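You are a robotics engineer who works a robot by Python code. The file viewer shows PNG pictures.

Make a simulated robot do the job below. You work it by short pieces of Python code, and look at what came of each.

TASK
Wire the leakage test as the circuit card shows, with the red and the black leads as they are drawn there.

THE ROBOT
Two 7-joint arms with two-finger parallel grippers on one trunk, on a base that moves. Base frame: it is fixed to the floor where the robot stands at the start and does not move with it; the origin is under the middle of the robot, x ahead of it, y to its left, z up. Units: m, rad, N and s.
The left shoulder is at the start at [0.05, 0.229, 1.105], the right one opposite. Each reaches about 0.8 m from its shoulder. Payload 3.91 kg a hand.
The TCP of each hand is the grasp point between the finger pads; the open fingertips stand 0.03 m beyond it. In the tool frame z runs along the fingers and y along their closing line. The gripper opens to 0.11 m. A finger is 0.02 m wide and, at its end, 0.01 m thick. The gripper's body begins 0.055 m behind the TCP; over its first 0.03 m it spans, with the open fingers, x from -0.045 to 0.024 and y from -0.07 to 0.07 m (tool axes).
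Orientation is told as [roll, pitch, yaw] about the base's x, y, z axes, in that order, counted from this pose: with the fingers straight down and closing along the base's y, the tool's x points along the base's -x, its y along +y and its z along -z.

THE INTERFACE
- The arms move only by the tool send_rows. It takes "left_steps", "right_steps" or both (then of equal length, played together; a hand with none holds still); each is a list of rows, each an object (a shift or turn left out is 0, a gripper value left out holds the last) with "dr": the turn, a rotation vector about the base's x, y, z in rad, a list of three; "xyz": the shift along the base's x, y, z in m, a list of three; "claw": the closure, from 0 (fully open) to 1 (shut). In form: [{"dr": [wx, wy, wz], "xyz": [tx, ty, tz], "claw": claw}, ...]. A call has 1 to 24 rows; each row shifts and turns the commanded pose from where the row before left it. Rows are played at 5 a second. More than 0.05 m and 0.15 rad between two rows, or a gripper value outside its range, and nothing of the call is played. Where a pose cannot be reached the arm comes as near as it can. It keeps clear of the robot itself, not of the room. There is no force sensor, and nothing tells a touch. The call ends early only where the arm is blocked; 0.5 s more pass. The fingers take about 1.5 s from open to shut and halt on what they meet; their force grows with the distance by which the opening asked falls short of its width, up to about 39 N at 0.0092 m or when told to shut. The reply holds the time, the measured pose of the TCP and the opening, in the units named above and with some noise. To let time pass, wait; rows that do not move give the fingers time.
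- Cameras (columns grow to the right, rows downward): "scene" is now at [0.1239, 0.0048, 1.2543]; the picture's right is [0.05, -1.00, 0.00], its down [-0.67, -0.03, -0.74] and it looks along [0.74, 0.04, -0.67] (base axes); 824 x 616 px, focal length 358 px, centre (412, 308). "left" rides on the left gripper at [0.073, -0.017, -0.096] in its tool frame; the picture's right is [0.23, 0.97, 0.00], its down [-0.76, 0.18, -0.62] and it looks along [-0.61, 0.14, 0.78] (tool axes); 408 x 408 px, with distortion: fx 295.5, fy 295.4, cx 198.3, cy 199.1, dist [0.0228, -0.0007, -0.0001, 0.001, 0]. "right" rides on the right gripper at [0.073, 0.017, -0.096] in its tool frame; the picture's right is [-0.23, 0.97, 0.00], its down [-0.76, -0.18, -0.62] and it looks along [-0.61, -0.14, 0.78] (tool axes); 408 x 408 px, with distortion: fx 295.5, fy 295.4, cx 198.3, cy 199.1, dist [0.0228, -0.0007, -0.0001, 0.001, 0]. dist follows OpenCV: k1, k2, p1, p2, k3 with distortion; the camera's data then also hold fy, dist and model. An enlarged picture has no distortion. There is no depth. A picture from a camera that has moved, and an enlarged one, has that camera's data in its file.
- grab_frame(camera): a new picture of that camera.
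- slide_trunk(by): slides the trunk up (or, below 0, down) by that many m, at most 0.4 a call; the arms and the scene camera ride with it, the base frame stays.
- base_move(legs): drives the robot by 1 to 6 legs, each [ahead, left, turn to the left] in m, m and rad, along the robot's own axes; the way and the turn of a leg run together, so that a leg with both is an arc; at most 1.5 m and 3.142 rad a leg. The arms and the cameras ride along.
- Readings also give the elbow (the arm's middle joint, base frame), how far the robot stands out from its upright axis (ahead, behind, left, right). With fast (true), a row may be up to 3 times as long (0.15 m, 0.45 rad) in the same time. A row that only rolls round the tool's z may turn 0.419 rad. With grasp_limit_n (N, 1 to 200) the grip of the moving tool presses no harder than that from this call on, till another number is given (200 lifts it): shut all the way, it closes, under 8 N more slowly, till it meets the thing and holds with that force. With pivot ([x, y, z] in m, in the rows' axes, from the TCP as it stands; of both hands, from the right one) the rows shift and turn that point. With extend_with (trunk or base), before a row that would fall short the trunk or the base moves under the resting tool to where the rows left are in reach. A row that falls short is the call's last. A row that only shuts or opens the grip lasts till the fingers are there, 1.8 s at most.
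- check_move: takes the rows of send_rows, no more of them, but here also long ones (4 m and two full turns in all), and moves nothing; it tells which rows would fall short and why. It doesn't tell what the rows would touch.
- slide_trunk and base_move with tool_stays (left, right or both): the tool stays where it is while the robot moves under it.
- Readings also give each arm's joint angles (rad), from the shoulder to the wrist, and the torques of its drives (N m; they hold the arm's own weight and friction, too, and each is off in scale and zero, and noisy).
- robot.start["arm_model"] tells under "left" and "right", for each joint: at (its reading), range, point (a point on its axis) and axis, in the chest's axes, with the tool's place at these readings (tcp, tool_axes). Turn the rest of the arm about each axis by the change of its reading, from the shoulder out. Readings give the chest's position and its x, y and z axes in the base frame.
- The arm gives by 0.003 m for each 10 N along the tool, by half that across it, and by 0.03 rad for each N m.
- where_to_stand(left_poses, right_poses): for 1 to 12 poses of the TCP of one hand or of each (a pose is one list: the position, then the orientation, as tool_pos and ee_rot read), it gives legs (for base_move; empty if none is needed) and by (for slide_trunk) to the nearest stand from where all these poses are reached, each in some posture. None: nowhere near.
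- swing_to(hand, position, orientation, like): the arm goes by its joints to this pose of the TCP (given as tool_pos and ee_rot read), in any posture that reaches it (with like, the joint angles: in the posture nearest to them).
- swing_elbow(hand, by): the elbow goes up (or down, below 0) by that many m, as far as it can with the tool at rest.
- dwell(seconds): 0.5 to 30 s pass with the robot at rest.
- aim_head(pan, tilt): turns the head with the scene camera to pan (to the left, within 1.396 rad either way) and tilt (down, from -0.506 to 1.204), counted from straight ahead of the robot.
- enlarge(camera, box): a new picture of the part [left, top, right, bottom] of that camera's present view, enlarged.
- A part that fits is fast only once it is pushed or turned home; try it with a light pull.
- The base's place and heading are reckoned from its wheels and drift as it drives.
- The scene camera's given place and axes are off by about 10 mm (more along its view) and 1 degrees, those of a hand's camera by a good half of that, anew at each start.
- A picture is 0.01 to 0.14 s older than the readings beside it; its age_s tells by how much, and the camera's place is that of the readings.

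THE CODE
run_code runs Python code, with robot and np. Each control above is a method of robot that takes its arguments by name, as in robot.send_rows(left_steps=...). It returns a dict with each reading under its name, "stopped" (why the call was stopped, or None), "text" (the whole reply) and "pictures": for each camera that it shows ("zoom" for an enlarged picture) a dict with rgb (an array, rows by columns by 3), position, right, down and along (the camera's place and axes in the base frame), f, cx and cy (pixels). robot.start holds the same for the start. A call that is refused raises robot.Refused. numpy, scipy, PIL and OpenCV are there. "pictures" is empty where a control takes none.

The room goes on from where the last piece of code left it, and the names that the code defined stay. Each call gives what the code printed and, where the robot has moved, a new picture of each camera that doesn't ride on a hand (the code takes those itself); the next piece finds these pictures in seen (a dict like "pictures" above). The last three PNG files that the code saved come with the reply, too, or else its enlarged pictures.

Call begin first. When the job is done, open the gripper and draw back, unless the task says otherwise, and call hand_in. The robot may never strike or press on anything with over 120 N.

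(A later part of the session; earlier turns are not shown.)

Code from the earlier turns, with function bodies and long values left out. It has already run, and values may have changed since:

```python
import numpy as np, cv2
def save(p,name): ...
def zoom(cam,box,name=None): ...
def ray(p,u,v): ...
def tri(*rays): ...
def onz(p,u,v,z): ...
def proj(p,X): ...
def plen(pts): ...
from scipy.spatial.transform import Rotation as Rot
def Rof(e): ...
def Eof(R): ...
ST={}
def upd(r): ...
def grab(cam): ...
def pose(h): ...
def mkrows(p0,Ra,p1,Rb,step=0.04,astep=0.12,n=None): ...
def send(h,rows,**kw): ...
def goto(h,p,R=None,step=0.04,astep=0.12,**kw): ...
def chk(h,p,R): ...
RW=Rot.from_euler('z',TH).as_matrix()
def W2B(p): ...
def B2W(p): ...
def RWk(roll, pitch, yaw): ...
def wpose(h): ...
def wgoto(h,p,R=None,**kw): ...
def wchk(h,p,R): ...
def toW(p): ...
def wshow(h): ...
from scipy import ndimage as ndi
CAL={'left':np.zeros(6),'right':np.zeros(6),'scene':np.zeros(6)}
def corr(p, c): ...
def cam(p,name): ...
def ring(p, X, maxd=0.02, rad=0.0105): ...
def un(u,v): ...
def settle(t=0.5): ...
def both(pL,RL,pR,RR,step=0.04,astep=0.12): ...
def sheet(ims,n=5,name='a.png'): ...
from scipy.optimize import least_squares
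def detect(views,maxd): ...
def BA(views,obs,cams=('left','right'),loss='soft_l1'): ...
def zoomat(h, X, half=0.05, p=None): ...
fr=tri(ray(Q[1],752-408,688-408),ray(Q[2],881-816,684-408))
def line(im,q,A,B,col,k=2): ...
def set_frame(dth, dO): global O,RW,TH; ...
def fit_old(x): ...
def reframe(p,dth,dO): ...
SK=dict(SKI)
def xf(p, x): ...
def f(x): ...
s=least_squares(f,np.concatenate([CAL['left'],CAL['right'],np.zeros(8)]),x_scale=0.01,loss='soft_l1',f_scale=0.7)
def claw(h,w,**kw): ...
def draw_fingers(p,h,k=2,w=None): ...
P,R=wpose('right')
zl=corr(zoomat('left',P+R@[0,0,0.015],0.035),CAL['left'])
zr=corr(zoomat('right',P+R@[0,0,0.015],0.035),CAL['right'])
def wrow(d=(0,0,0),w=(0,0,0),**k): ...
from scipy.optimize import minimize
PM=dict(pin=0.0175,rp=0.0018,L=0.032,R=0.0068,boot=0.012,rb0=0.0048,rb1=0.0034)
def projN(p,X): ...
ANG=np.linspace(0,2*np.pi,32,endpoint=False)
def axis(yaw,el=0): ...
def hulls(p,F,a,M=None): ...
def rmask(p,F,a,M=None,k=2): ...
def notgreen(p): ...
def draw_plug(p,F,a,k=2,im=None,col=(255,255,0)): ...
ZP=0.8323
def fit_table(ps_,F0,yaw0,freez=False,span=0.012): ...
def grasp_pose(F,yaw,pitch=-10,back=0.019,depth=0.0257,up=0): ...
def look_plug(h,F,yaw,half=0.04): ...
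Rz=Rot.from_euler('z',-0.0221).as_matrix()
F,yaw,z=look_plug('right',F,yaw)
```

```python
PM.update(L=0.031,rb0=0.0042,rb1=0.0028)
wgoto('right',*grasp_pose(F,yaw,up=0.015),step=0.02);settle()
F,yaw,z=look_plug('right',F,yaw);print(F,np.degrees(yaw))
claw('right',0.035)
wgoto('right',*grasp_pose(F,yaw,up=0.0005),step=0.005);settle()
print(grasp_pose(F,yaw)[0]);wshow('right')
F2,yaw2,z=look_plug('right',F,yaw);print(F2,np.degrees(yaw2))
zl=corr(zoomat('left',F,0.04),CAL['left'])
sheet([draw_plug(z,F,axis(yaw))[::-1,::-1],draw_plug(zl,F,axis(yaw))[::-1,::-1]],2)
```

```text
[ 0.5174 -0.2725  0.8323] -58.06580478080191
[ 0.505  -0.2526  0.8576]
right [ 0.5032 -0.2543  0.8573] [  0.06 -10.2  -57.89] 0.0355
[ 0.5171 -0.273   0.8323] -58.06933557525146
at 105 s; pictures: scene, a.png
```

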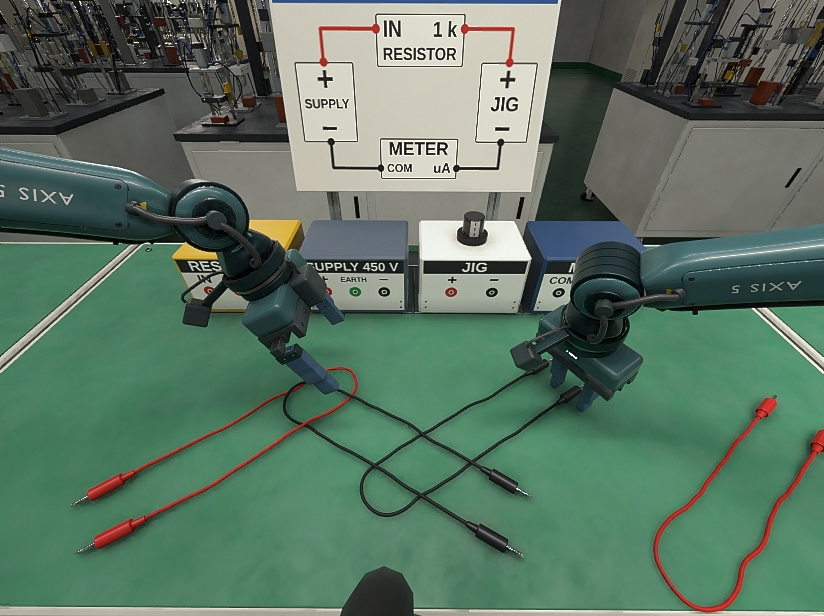

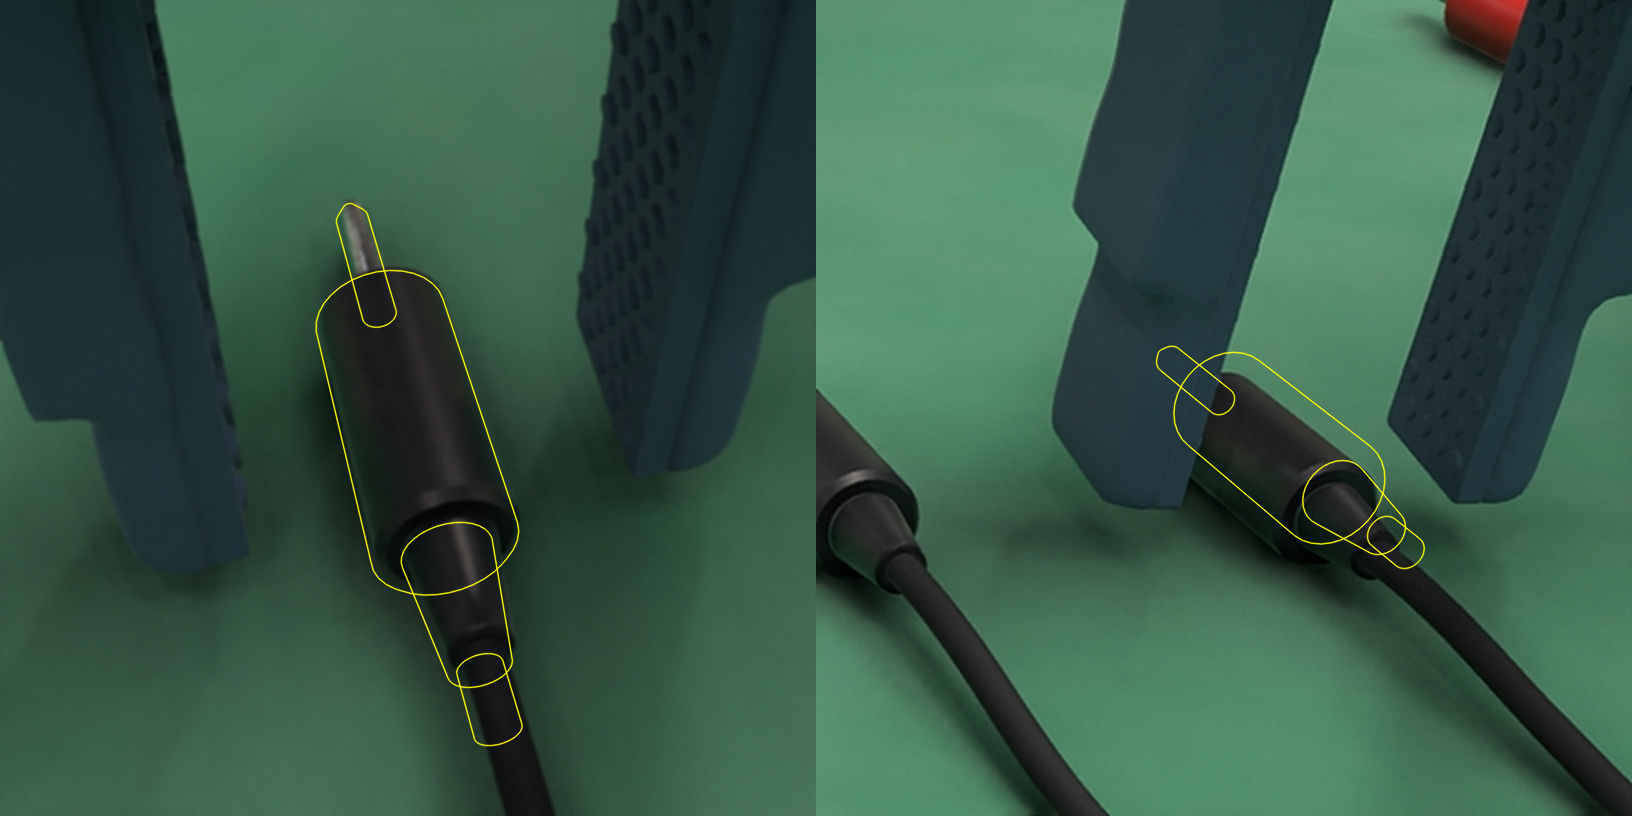

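```python
def U(u,v,k=2): # from flipped, k-scaled 408 picture
    return ((408*k-1-u+.5)/k-.5,(408*k-1-v+.5)/k-.5)
P,R=wpose('right')
for n,a,b in [('Lcorner',(247,555),(1184-816,503)),('Rcorner',(637,472),(1457-816,500)),('Rfront',(577,315),(1388-816,420)),('bootend',(482,655),(1372-816,556)),('rear',(445,548),(1335-816,520))]:
    X,e=tri(ray(z,*U(*a)),ray(zl,*U(*b)));print(n,X,np.round(e,4),R.T@(X-P))
print(z['position'],zl['position'])
```

```text
Lcorner [ 0.5185 -0.2421  0.8294] [0.0007 0.0007] [0.0071 0.0194 0.0271]
Rcorner [ 0.4871 -0.2632  0.8284] [0.0004 0.0004] [ 0.0061 -0.0184  0.0282]
Rfront [ 0.4973 -0.2787  0.8319] [0.0005 0.0005] [-0.0128 -0.018   0.028 ]
bootend [ 0.4955 -0.2399  0.8278] [0.0003 0.0003] [0.0213 0.0011 0.0261]
rear [ 0.5013 -0.249   0.8283] [0.001 0.001] [0.0105 0.0012 0.0275]
[ 0.4719 -0.1703  0.9436] [0.4967 0.1668 0.9777]
at 105 s; pictures: none, as the robot has not moved
```

```python
print(ST['right_joint torques'])
for i in range(5):
    send('right',[wrow((0.0002,0.0002,-0.0013))]);print(wpose('right')[0],ST['right_joint torques'])
z=corr(zoomat('right',F-axis(yaw)*0.013,0.04),CAL['right']);zl=corr(zoomat('left',F,0.04),CAL['left'])
sheet([cv2.resize(q['rgb'],None,fx=2,fy=2,interpolation=cv2.INTER_CUBIC)[::-1,::-1] for q in(z,zl)],2)
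```

```text
[11.46, -1.49, 3.91, -0.33, -0.18, -0.06, -0.14]
[ 0.5049 -0.2545  0.8571] [11.0, -2.45, 3.81, -0.57, -0.25, -0.13, -0.1]
[ 0.5051 -0.2538  0.8564] [11.05, -2.44, 3.79, -0.58, -0.25, -0.11, -0.11]
[ 0.5045 -0.2541  0.8552] [11.05, -2.41, 3.81, -0.55, -0.26, -0.11, -0.11]
[ 0.5039 -0.2551  0.8539] [10.92, -2.44, 3.81, -0.61, -0.27, -0.14, -0.1]
[ 0.5038 -0.2543  0.8527] [10.94, -2.42, 3.75, -0.58, -0.26, -0.15, -0.1]
at 108 s; pictures: scene, a.png
```

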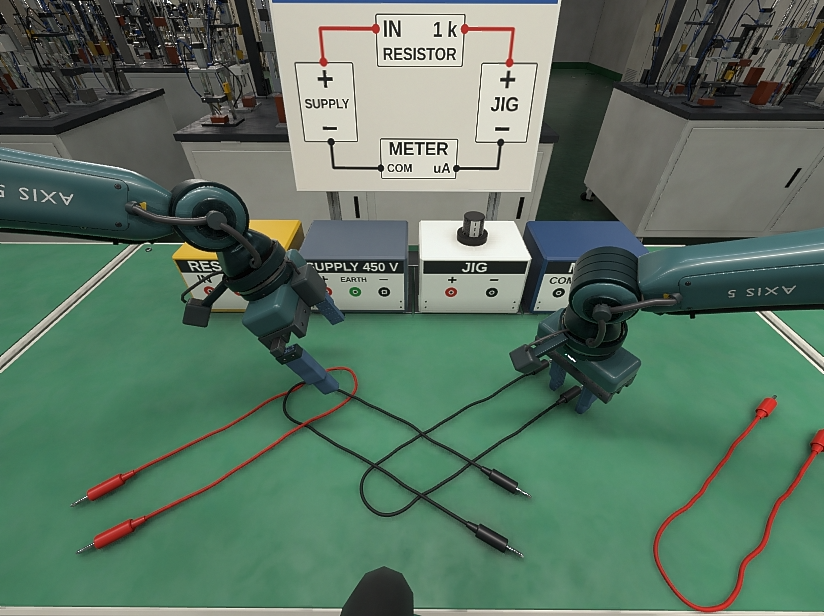

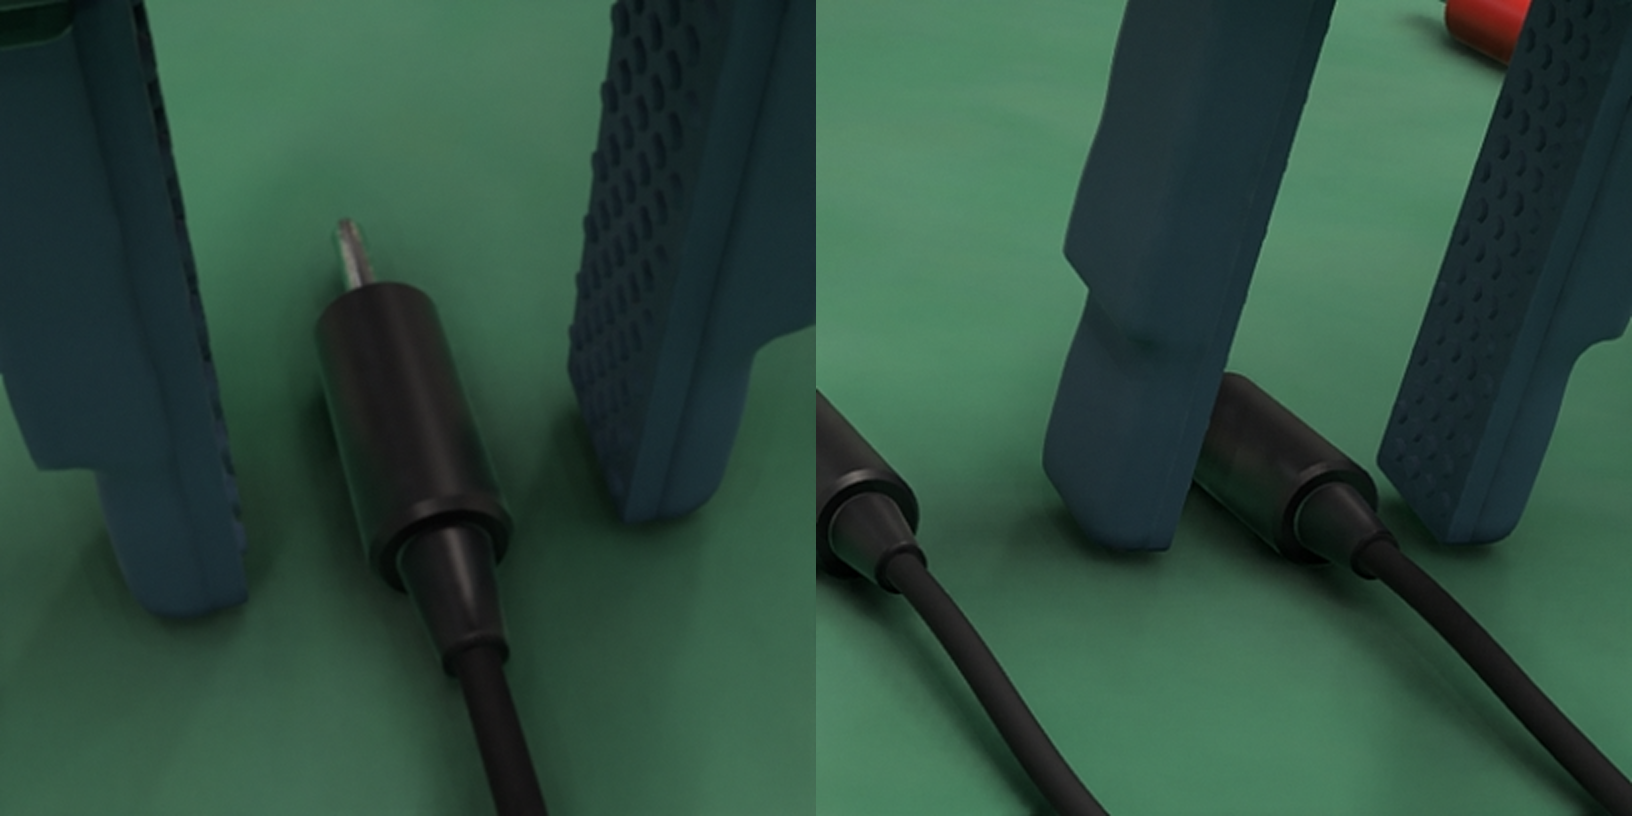

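```python
ZP=0.828
claw('right',0.018);claw('right',0.0);wshow('right')
z0=corr(zoomat('right',F-axis(yaw)*0.013,0.04),CAL['right'])
send('right',[wrow((0,0,0.005))]*2+[wrow((0,0,0.01))]*4);settle();wshow('right')
P,R=wpose('right');G=P+R@[-0.006,0,0.023]
z=corr(zoomat('right',G,0.04),CAL['right']);zl=corr(zoomat('left',G,0.04),CAL['left'])
def big(q,flip=True):
    im=cv2.resize(q['rgb'],None,fx=2,fy=2,interpolation=cv2.INTER_CUBIC);return im[::-1,::-1] if flip else im
sheet([big(z),big(zl)],2)
```

```text
right [ 0.5042 -0.2536  0.8512] [  0.23 -10.31 -57.94] 0.0124
right [ 0.5041 -0.2525  0.9027] [  0.17 -10.26 -57.94] 0.0124
at 111 s; pictures: scene, a.png
```

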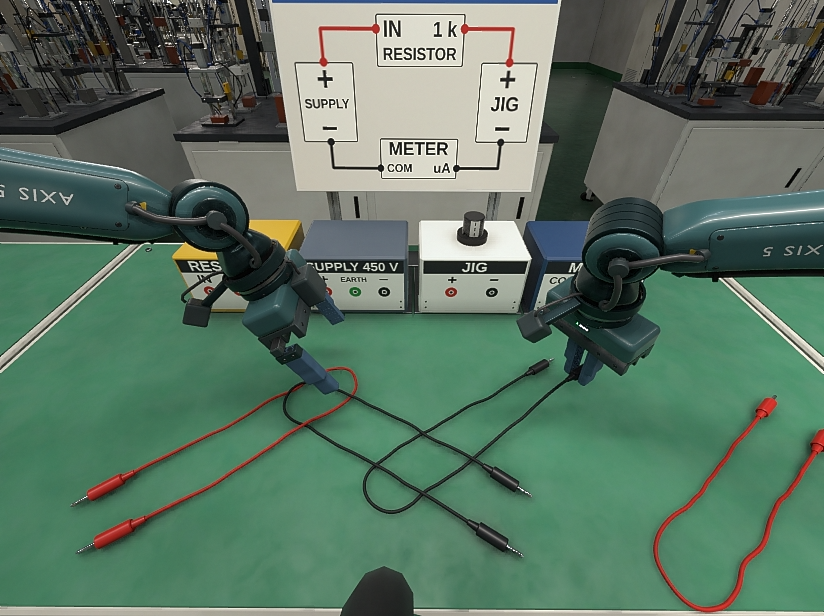

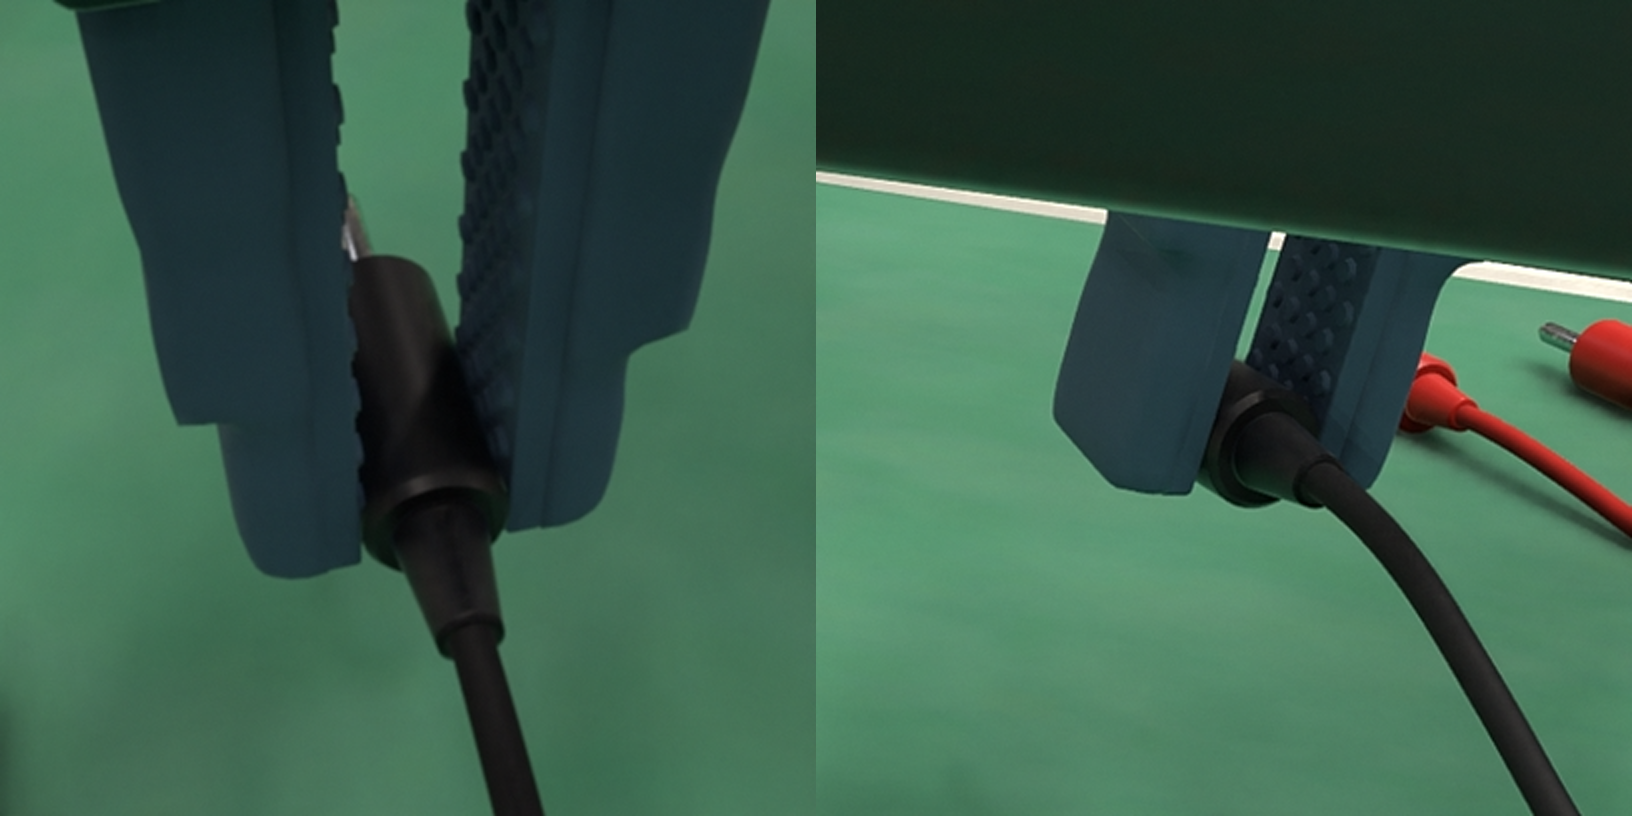

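```python
H={}
def prior_hand(h,pitch=-10):
    a=np.array([-np.cos(np.radians(pitch)),0,-np.sin(np.radians(pitch))])
    H[h]=dict(a=a,F=np.array([0,0,0.022])+0.020*a)
prior_hand('right')
def ins_pose(h,sock,gap,off=(0,0,0)):
    # tool pose that puts the pin tip gap before the panel, plug along +x
    a=H[h]['a'];xa=a;ya=np.array([0,1.,0]);ya=ya-xa*(xa@ya);ya/=np.linalg.norm(ya);za=np.cross(xa,ya)
    R=np.stack([xa,ya,za],0)
    F=SK[sock]-np.array([gap+PM['pin'],0,0])+off
    return F-R@H[h]['F'],R
def plug_now(h):
    P,R=wpose(h);return P+R@H[h]['F'],R@H[h]['a']
P,R=ins_pose('right','uA',0.03);print(P,np.degrees(Eof(R)))
print(wchk('right',*ins_pose('right','uA',-0.025)))
wgoto('right',P+[-0.04,0.02,0.01],R,step=0.02,astep=0.1)
wgoto('right',P,R,step=0.015)
def side_pose(h,sock,dy=0.22,x=0.575,z=0.93):
    s=1 if h=='left' else -1
    return np.array([x,SK[sock][1]+s*dy,z]),RWk(0,-30,s*287)
print(wchk('left',*side_pose('left','uA')))
wgoto('left',*side_pose('left','uA'));settle()
wshow('right');wshow('left')
pr=grab('right');pl=grab('left');sheet([big(pr),big(pl)],2)
```

```text
[ 0.6137 -0.385   0.8977] [  0. -10.   0.]
every row is in reach
every row is in reach
right [ 0.6146 -0.3836  0.8983] [-0.23 -9.91  0.04] 0.0124
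left [ 0.5761 -0.1667  0.9299] [ -0.23 -30.31 -73.01] 0.1101
at 118 s; pictures: scene, a.png
```

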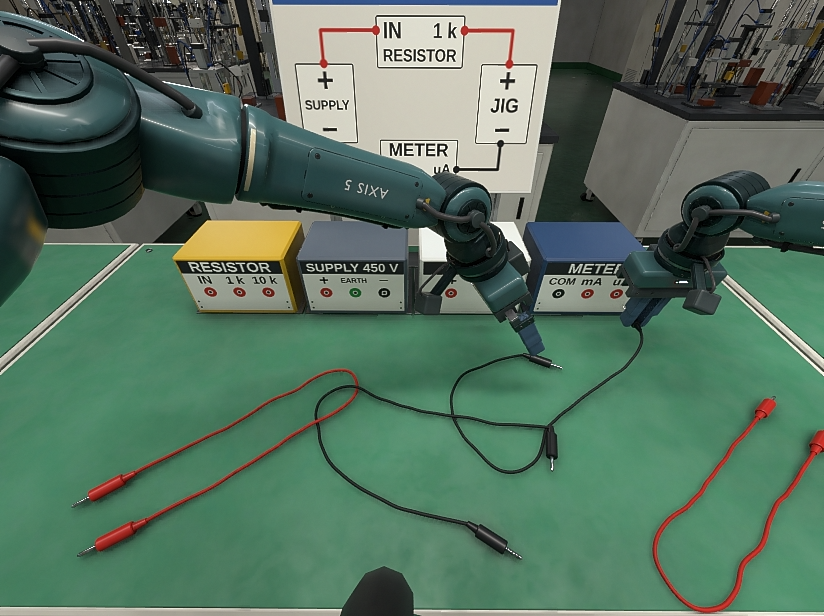

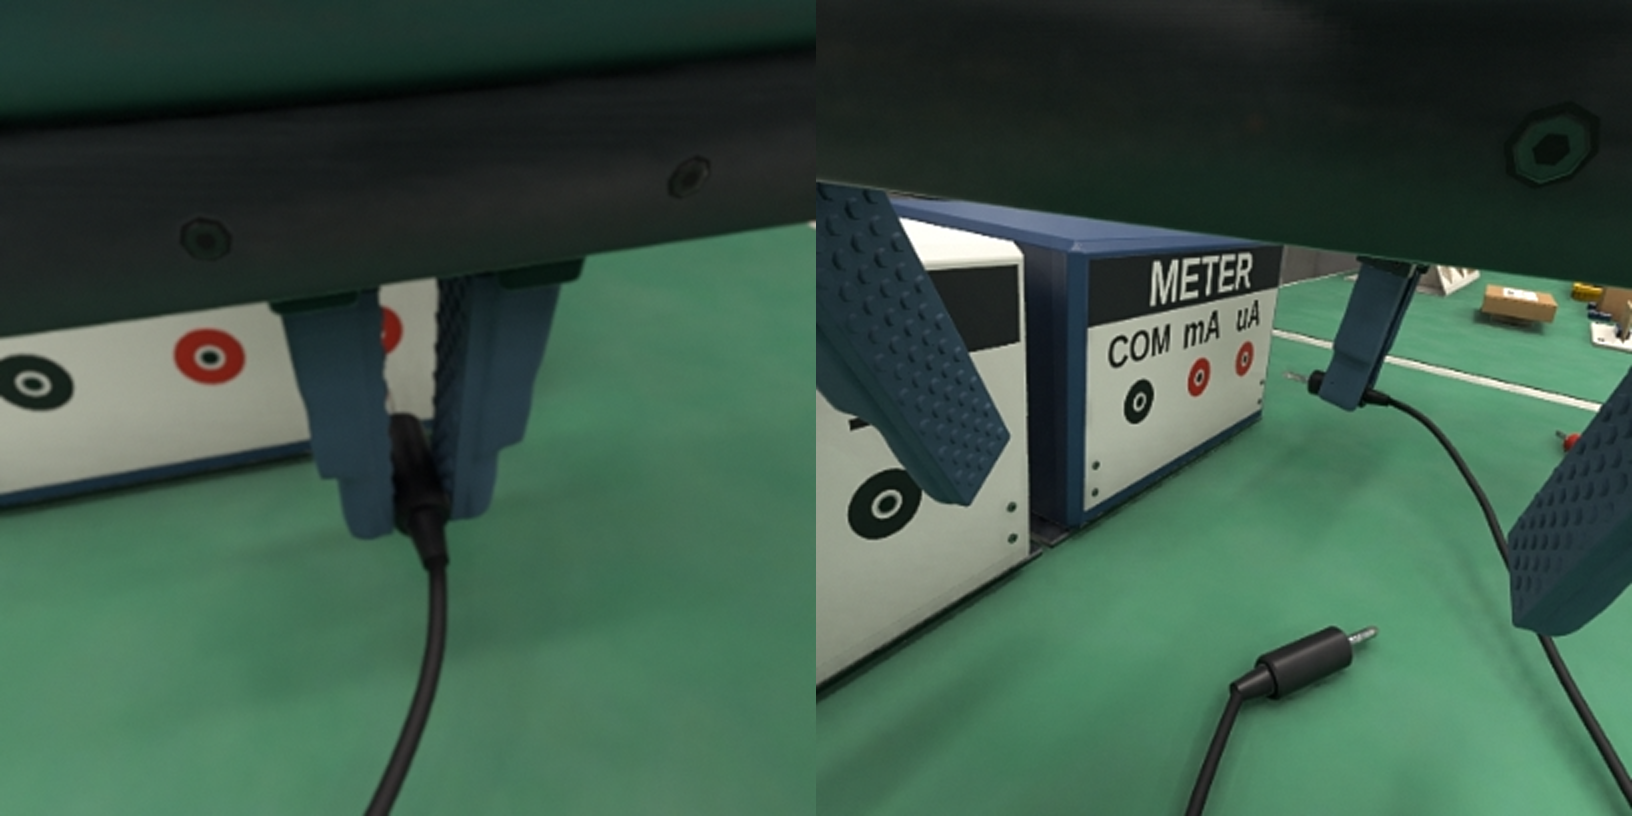

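```python
def anchor(h,maxn=4,near=None,verbose=True,skip=()):
    p=grab(h);q=cam(p,h);ob=[]
    c=[(k,ring(q,X,0.008)) for k,X in SK.items() if k not in skip];c=[(k,b) for k,b in c if b]
    if near is not None: c.sort(key=lambda kb:np.linalg.norm(SK[kb[0]]-SK[near]))
    for k,b in c[:maxn]:
        z=zoomat(h,SK[k],0.03,p);zq=corr(z,CAL[h]);b2=ring(zq,SK[k],0.008,0.0102)
        if b2: ob.append((k,z,b2[0]))
    def f(x):
        r=[(proj(corr(z,CAL[h]+x),SK[k])-uv)*295/z['f']/0.1 for k,z,uv in ob]
        return np.concatenate(r+[x[:3]/0.003,x[3:]/0.002])
    if not ob: print('no rings',h); return CAL[h].copy(),p
    s=least_squares(f,np.zeros(6),x_scale=0.001)
    if verbose: print(h,[o[0] for o in ob],'corr',(s.x*1000).round(1),'res px',np.abs(s.fun[:-6]*0.1).max().round(2))
    return CAL[h]+s.x,p
def draw_sock(im,q,k,kk=2,col=(0,255,255)):
    for rad in(0.0102,0.0025):
        P=projN(q,SK[k]+rad*np.stack([0*ANG,np.cos(ANG),np.sin(ANG)],1))
        cv2.polylines(im,[np.round(((P+.5)*kk-.5)*16).astype(np.int32)],True,col,1,cv2.LINE_AA,4)
    return im
def two_views(h,sock,half=0.04,draw=True):
    o='left' if h=='right' else 'right'
    F,a=plug_now(h);out=[];ims=[]
    for c in(h,o):
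        C,p=anchor(c,near=sock);q=corr(zoomat(c,F-a*0.008,half,p),C);out.append(q)
        im=cv2.resize(q['rgb'],None,fx=2,fy=2,interpolation=cv2.INTER_CUBIC)
        if draw: im=draw_sock(draw_plug(q,F,a,im=im),q,sock)
        ims.append(im[::-1,::-1])
    sheet(ims,2);return out
qo,qs=two_views('right','uA',0.045)
```

```text
right ['mA'] corr [-0.1  0.2  0.   0.4  0.1 -0.2] res px 0.0
left ['uA', 'mA', 'COM'] corr [ 1.3  1.   0.3  0.9 -0.5  0.6] res px 0.03
at 118 s; pictures: a.png
```

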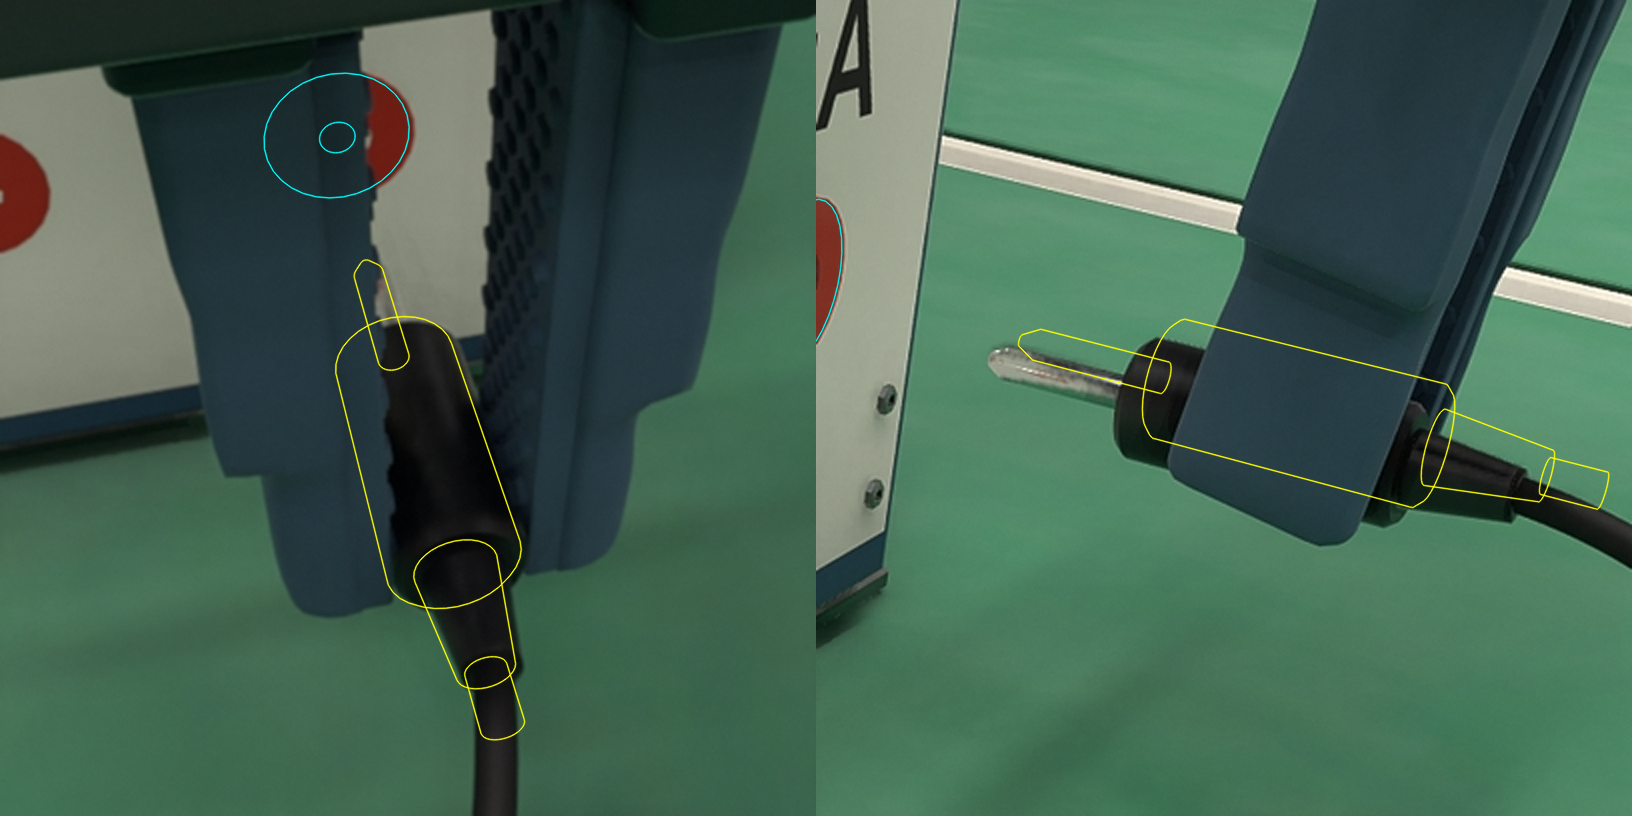

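```python
def hull_dist(h,u):
    return cv2.pointPolygonTest(h.astype(np.float32).reshape(-1,1,2),(float(u[0]),float(u[1])),True)
def fit_hand(h,Q,keys,sil=(),update=True):
    # keys: (view,s,u,v) axis points; sil: (view,part,u,v) silhouette points; flipped 2x sheet coords
    F0,a0=plug_now(h);P,R=wpose(h)
    def un(x): return F0+x[:3]*1e-3,axis(np.arctan2(a0[1],a0[0])+x[3]*0.02,np.arcsin(a0[2])+x[4]*0.02)
    def f(x):
        F,a=un(x);r=[]
        for i,s_,u,v in keys: r+=list((proj(Q[i],F+a*s_)-U(u-816*i,v))/1.0)
        Hs=[hulls(q,F,a) for q in Q]
        for i,pt,u,v in sil: r.append(hull_dist(Hs[i][pt],U(u-816*i,v))/0.7)
        r.append((R.T@a)[1]/0.006); r.append((R.T@(F-P))[1]/0.003)
        return np.array(r)
    s=least_squares(f,np.zeros(5),diff_step=None,jac=lambda x:np.array([(f(x+e*0.05)-f(x-e*0.05))/0.1 for e in np.eye(5)]).T)
    F,a=un(s.x);print('d',s.x.round(2),'res',s.fun.round(1));print('tip',F+a*PM['pin'],'yaw,el',np.degrees([np.arctan2(a[1],a[0]),np.arcsin(a[2])]).round(2))
    if update: H[h]=dict(F=R.T@(F-P),a=R.T@a);print(H[h])
    sheet([draw_plug(q,F,a)[::-1,::-1] for q in Q],2);return F,a
TIP=PM['pin'];BE=-PM['L']-PM['boot']
F,a=fit_hand('right',[qo,qs],[(1,TIP,988,358),(1,BE,1520,494),(0,BE,492,670)],[(0,1,410,320),(0,1,456,348),(0,1,478,408),(1,1,1114,420),(1,1,1180,341),(1,1,1145,462),(1,1,1378,523),(0,2,517,620)])
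```

```text
d [ 2.91 -0.97 -3.14  0.59  0.35] res [-4.3 -0.   2.5 -0.8 -0.7  4.   0.6 -0.4 -0.5 -2.2 -1.6 -1.   1.1 -1.3
  1.9 -0.3]
tip [ 0.6588 -0.3845  0.8735] yaw,el [0.67 0.31]
{'F': array([-0.022 , -0.001 ,  0.0291]), 'a': array([-0.9859,  0.0117,  0.1667])}
at 118 s; pictures: a.png
```

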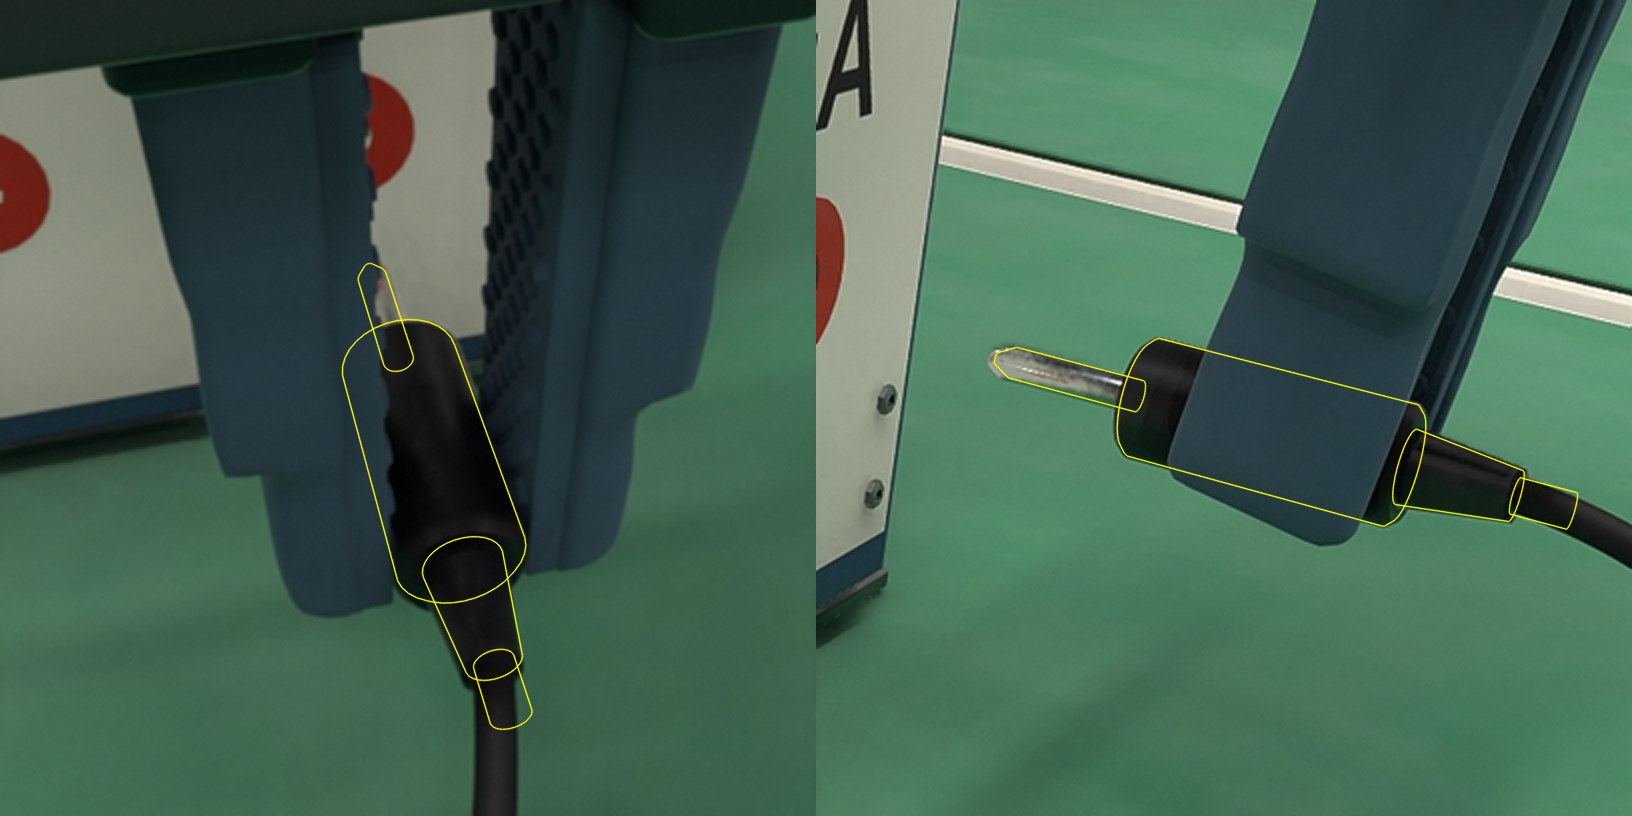

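```python
PM.update(pin=0.018,L=0.032,R=0.007,rp=0.002,boot=0.012);TIP=PM['pin'];BE=-PM['L']-PM['boot']
COL={'IN':'r','1k':'r','10k':'r','S+':'r','E':'g','S-':'k','J+':'r','J-':'k','COM':'k','mA':'r','uA':'r'}
RR=0.0103
def ring_edges(q,k,search=0.003,n=72):
    I=q['rgb'].astype(np.float32);Hh,Wd=I.shape[:2];pts=[]
    rs=np.linspace(RR-search,RR+search,61)
    for a in np.linspace(0,2*np.pi,n,endpoint=False):
        P=projN(q,SK[k]+np.outer(rs,[0,np.cos(a),np.sin(a)]))
        if P.min()<1 or P[:,0].max()>Wd-2 or P[:,1].max()>Hh-2: continue
        c=np.stack([ndi.map_coordinates(I[...,j],[P[:,1],P[:,0]],order=1) for j in range(3)],1)
        o=c[-5:].mean(0);i=c[:5].mean(0)
        if o.min()<75 or o.max()/o.min()>1.3 or c[-8:].std(0).max()>10: continue
        if COL[k]=='r' and not(i[0]>1.9*i[1] and i[0]>1.9*i[2] and i[0]>50): continue
        if COL[k]=='g' and not(i[1]>1.6*i[0]): continue
        if COL[k]=='k' and not(i.max()<0.4*o.max() and i[2]<i[0]*1.45+2 and i[2]<=i[1]+1): continue
        g=c@[0.3,0.59,0.11];lo,hi=g[:5].mean(),g[-5:].mean()
        if hi-lo<20: continue
        t=(g-lo)/(hi-lo);j=np.where((t[:-1]<.5)&(t[1:]>=.5))[0]
        if len(j)!=1: continue
        j=j[0];w=(.5-t[j])/(t[j+1]-t[j]);pts.append(P[j]*(1-w)+P[j+1]*w)
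    return np.array(pts).reshape(-1,2)
def onpanel(q,P,x=0.685):
    d=np.outer((P[:,0]-q['cx'])/q['f'],q['right'])+np.outer((P[:,1]-q['cy'])/q.get('fy',q['f']),q['down'])+q['along']
    return q['position']+d*((x-q['position'][0])/d[:,0])[:,None]
def anchor(h,maxn=3,near=None,verbose=True,skip=(),search=0.004):
    p=grab(h);q=cam(p,h);Hh,Wd=p['rgb'].shape[:2]
    c=[k for k in SK if k not in skip and (SK[k]-q['position'])@q['along']>0.03 and len(ring_edges(q,k,search))>=6]
    if near is not None: c.sort(key=lambda k:np.linalg.norm(SK[k]-SK[near]))
    zs=[(k,zoomat(h,SK[k],0.025,p)) for k in c[:maxn]]
    if not zs: print('no rings',h); return CAL[h].copy(),p
    x=np.zeros(6)
    for se in(search,0.0022):
        ob=[(k,z,ring_edges(corr(z,CAL[h]+x),k,se)) for k,z in zs];ob=[o for o in ob if len(o[2])>=6]
        if not ob: print('no ring edges',h); return CAL[h].copy(),p
        def f(x):
            r=[(np.linalg.norm(onpanel(corr(z,CAL[h]+x),P)-SK[k],axis=1)-RR)/0.0003 for k,z,P in ob]
            return np.concatenate(r+[x[:3]/0.003,x[3:]/0.002])
        s=least_squares(f,x,x_scale=0.001,loss='soft_l1');x=s.x
    if verbose:
        n=np.cumsum([0]+[len(o[2]) for o in ob])
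        print(h,[(o[0],len(o[2]),round(float(s.fun[n[i]:n[i+1]].mean()*.3),2),round(float(s.fun[n[i]:n[i+1]].std()*.3),2)) for i,o in enumerate(ob)],'corr',(s.x*1000).round(1))
    return CAL[h]+x,p
qo,qs=two_views('right','uA',0.045)
F,a=fit_hand('right',[qo,qs],[(1,TIP,988,358),(1,BE,1520,494),(0,BE,492,670)],[(0,1,410,320),(0,1,456,348),(0,1,478,408),(1,1,1114,420),(1,1,1180,341),(1,1,1145,462),(1,1,1378,523),(0,2,517,620)])
```

```text
right [('uA', 24, 0.01, 0.03), ('mA', 72, 0.11, 0.07), ('COM', 52, 0.11, 0.05)] corr [-17.7   6.2   0.9  -0.1  -3.    2.1]
left [('uA', 72, 0.27, 0.24), ('mA', 72, 0.19, 0.17), ('COM', 72, 0.11, 0.17)] corr [-5.9 -0.8 10.8  2.  -2.7  4. ]
d [ 3.46 -0.54 -3.81 -0.16 -0.04] res [-1.4 -0.2 -1.  -0.  -0.8  1.2  1.6  0.3  0.3 -0.2 -0.5  0.4  1.  -1.6
  1.4 -0.5]
tip [ 0.6628 -0.385   0.8697] yaw,el [0.49 0.26]
{'F': array([-0.0248, -0.0015,  0.0334]), 'a': array([-0.9858,  0.0085,  0.1675])}
at 118 s; pictures: a.png
```

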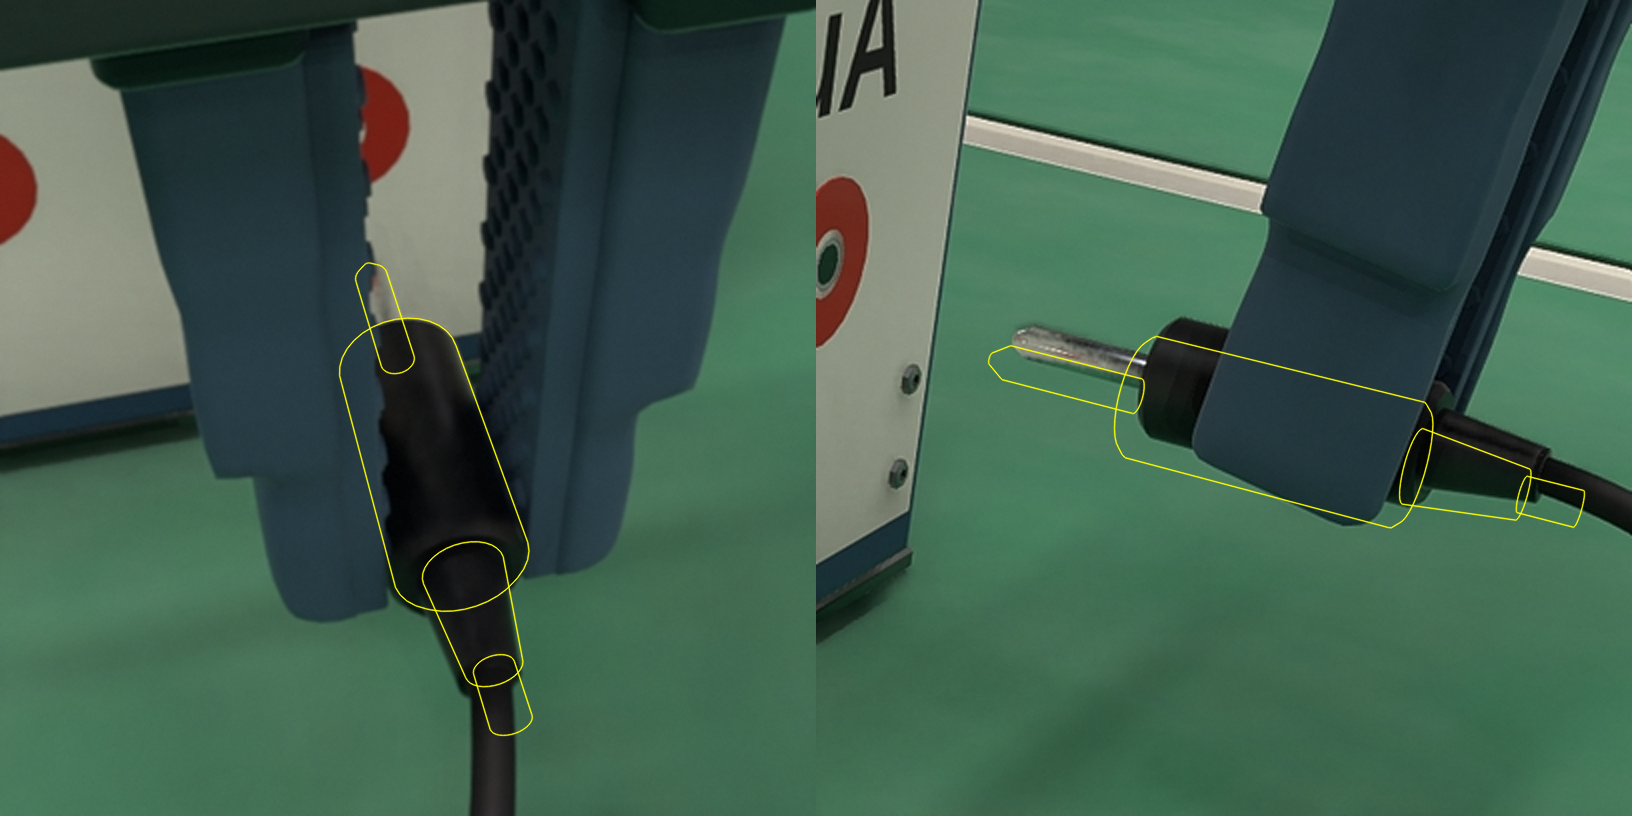

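```python
TC={'left':(np.eye(3),np.zeros(3)),'right':(np.eye(3),np.zeros(3))}
def Amat(q): return np.stack([q['right'],q['down'],q['along']],1)
def anchor(h,maxn=3,near=None,verbose=True,skip=(),search=0.004):
    p=grab(h);q=cam(p,h);Hh,Wd=p['rgb'].shape[:2]
    c=[k for k in SK if k not in skip and (SK[k]-q['position'])@q['along']>0.03 and len(ring_edges(q,k,search))>=6]
    if near is not None: c.sort(key=lambda k:np.linalg.norm(SK[k]-SK[near]))
    zs=[(k,zoomat(h,SK[k],0.025,p)) for k in c[:maxn]]
    x=np.zeros(7);ob=[]
    for se in(search,0.0022):
        ob=[(k,z,ring_edges(corr(z,CAL[h]+x[:6]),k,se)) for k,z in zs];ob=[o for o in ob if len(o[2])>=8]
        if not ob: print('no ring edges',h); break
        def f(x):
            r=[(np.linalg.norm(onpanel(corr(z,CAL[h]+x[:6]),P)-SK[k],axis=1)-0.0104-x[6])/0.0008 for k,z,P in ob]
            return np.concatenate(r+[x[:3]/0.003,x[3:6]/0.0015,x[6:]/0.0002])
        s=least_squares(f,x,x_scale=0.001,loss='soft_l1');x=s.x
    if verbose and ob:
        n=np.cumsum([0]+[len(o[2]) for o in ob])
        print(h,[(o[0],len(o[2]),round(float(s.fun[n[i]:n[i+1]].mean()*.8),2),round(float(s.fun[n[i]:n[i+1]].std()*.8),2)) for i,o in enumerate(ob)],'corr',(s.x*1000).round(1))
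    C=CAL[h]+x[:6];q2=corr(toW(p),C);Rc=Amat(q2)@Amat(q).T;TC[h]=(Rc,q2['position']-Rc@q['position'])
    return C,p
def tpose(h):
    P,R=wpose(h);Rc,t=TC[h];return Rc@P+t,Rc@R
def plug_now(h):
    P,R=tpose(h);return P+R@H[h]['F'],R@H[h]['a']
def two_views(h,sock,half=0.04,draw=True,ahead=-0.008):
    o='left' if h=='right' else 'right';out=[];ims=[]
    for c in(h,o):
        C,p=anchor(c,near=sock);F,a=plug_now(h);q=corr(zoomat(c,F+a*ahead,half,p),C);out.append(q)
        im=cv2.resize(q['rgb'],None,fx=2,fy=2,interpolation=cv2.INTER_CUBIC)
        if draw: im=draw_sock(draw_plug(q,F,a,im=im),q,sock)
        ims.append(im[::-1,::-1])
    print('tip-sock mm',((F+a*TIP-SK[sock])*1000).round(1))
    sheet(ims,2);return out
def fit_hand(h,Q,keys,sil=(),update=True):
    F0,a0=plug_now(h);P,R=tpose(h)
    def un(x): return F0+x[:3]*1e-3,axis(np.arctan2(a0[1],a0[0])+x[3]*0.02,np.arcsin(a0[2])+x[4]*0.02)
    def f(x):
        F,a=un(x);r=[]
        for i,s_,u,v in keys: r+=list((proj(Q[i],F+a*s_)-U(u-816*i,v))/1.0)
        Hs=[hulls(q,F,a) for q in Q]
        for i,pt,u,v in sil: r.append(hull_dist(Hs[i][pt],U(u-816*i,v))/0.7)
        r.append((R.T@a)[1]/0.006); r.append((R.T@(F-P))[1]/0.003)
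        return np.array(r)
    s=least_squares(f,np.zeros(5),jac=lambda x:np.array([(f(x+e*0.05)-f(x-e*0.05))/0.1 for e in np.eye(5)]).T)
    F,a=un(s.x);print('d',s.x.round(2),'res',s.fun.round(1));print('tip',F+a*PM['pin'],'yaw,el',np.degrees([np.arctan2(a[1],a[0]),np.arcsin(a[2])]).round(2))
    if update: H[h]=dict(F=R.T@(F-P),a=R.T@a);print(H[h])
    sheet([draw_plug(q,F,a)[::-1,::-1] for q in Q],2);return F,a
H['right']=dict(F=np.array([-0.022,-0.001,0.0285]),a=np.array([-0.9859,0.005,0.1667]))
Q=two_views('right','uA',0.045)
```

```text
right [('uA', 22, 0.06, 0.04), ('mA', 72, -0.0, 0.05), ('COM', 52, 0.01, 0.04)] corr [-0.5  0.4 -1.1  0.8  0.2  1.   0.1]
left [('uA', 72, 0.06, 0.15), ('mA', 72, 0.01, 0.12), ('COM', 72, -0.03, 0.09)] corr [ 1.5  2.6  0.2  0.4 -0.5 -0.1  0.2]
tip-sock mm [-24.7   1.   -2.3]
at 118 s; pictures: a.png
```

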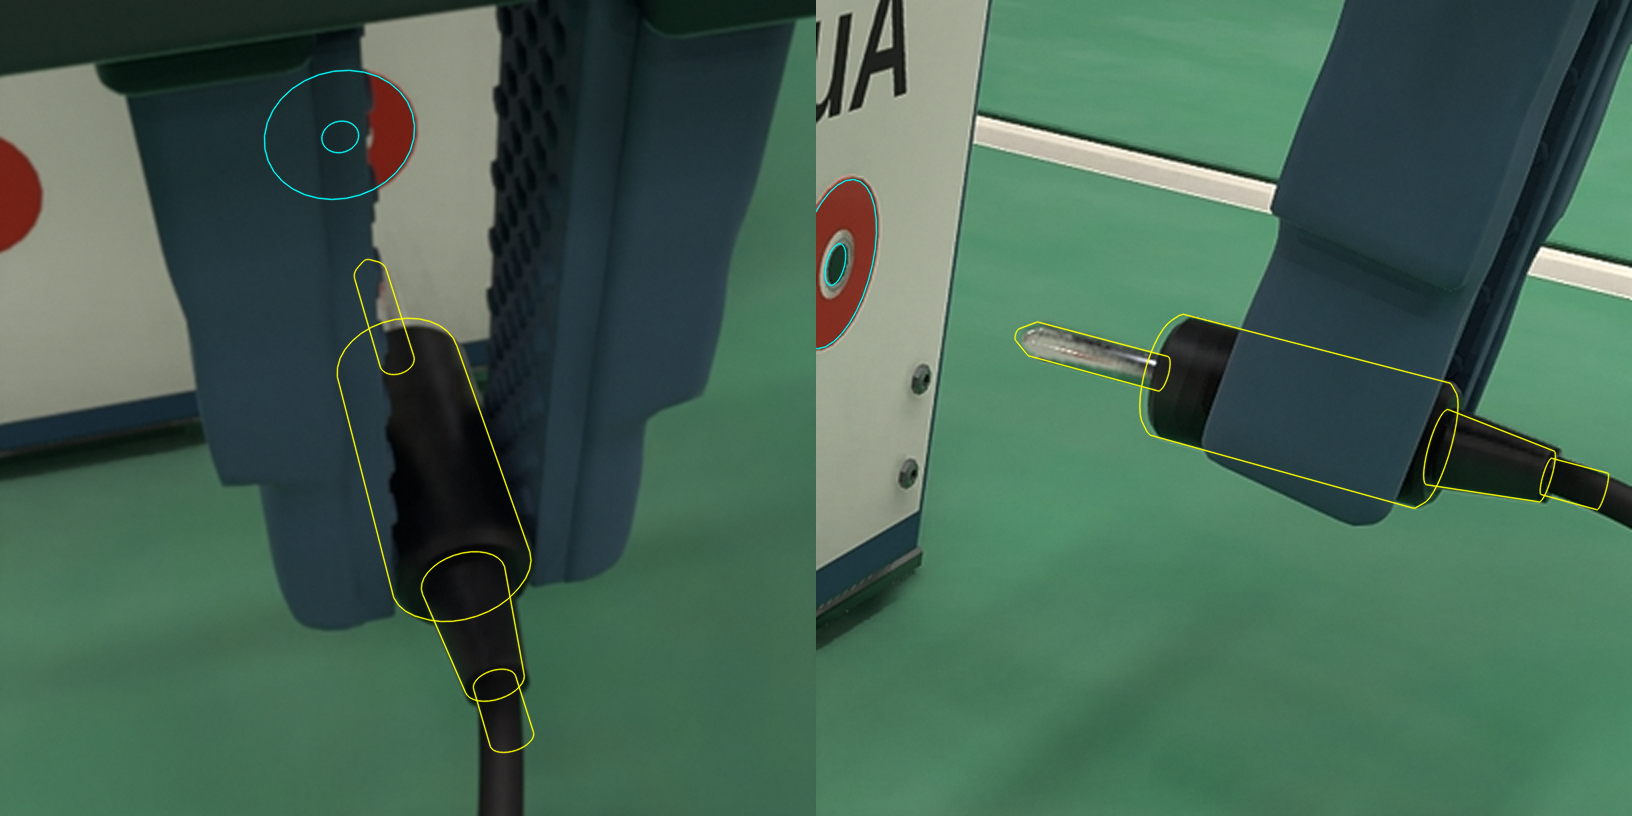

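```python
F,a=fit_hand('right',Q,[(1,TIP,1021,339),(1,BE,1553,475),(0,BE,497,688)],[(0,1,412,325),(0,1,458,352),(1,1,1147,400),(1,1,1214,322),(1,1,1178,442),(1,1,1411,504),(0,2,521,632)])
def stroke(h,sock,gap,n=5,rot=True):
    # relative stroke that brings the tip to gap before the socket, from the anchored state
    Pt,Rt=ins_pose(h,sock,gap);P,R=tpose(h)
    d=Pt-P;w=Rot.from_matrix(Rt@R.T).as_rotvec()
    if not rot:
        F,a=plug_now(h);d=SK[sock]-[gap,0,0]-(F+a*TIP);w=w*0
    rows=[wrow((d[0]/n,d[1]/2 if i<2 else 0,d[2]/2 if i<2 else 0),w/2 if i<2 else (0,0,0)) for i in range(n)]
    r=send(h,rows);settle();return r
stroke('right','uA',0.006)
Q=two_views('right','uA',0.03,ahead=0.008)
```

```text
d [-0.82 -0.06 -0.14  0.14 -0.57] res [-1.2  0.1 -0.9  0.3 -0.7  0.5  1.4  0.7  0.1 -0.4  0.8  0.6 -1.3  1.3
 -0.4]
tip [ 0.6595 -0.384   0.8733] yaw,el [ 0.51 -0.31]
{'F': array([-0.0212, -0.0011,  0.0285]), 'a': array([-0.984 ,  0.0078,  0.1778])}
right [('uA', 25, 0.01, 0.12), ('mA', 72, -0.0, 0.05), ('COM', 41, 0.04, 0.04)] corr [-0.   0.7 -1.7  0.3 -0.7 -1.7  0.1]
left [('uA', 72, 0.06, 0.16), ('mA', 72, 0.0, 0.12), ('COM', 72, -0.03, 0.09)] corr [ 1.6  2.7  0.2  0.4 -0.5 -0.1  0.2]
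tip-sock mm [-9.  -1.7  0.2]
at 120 s; pictures: scene, a.png
```

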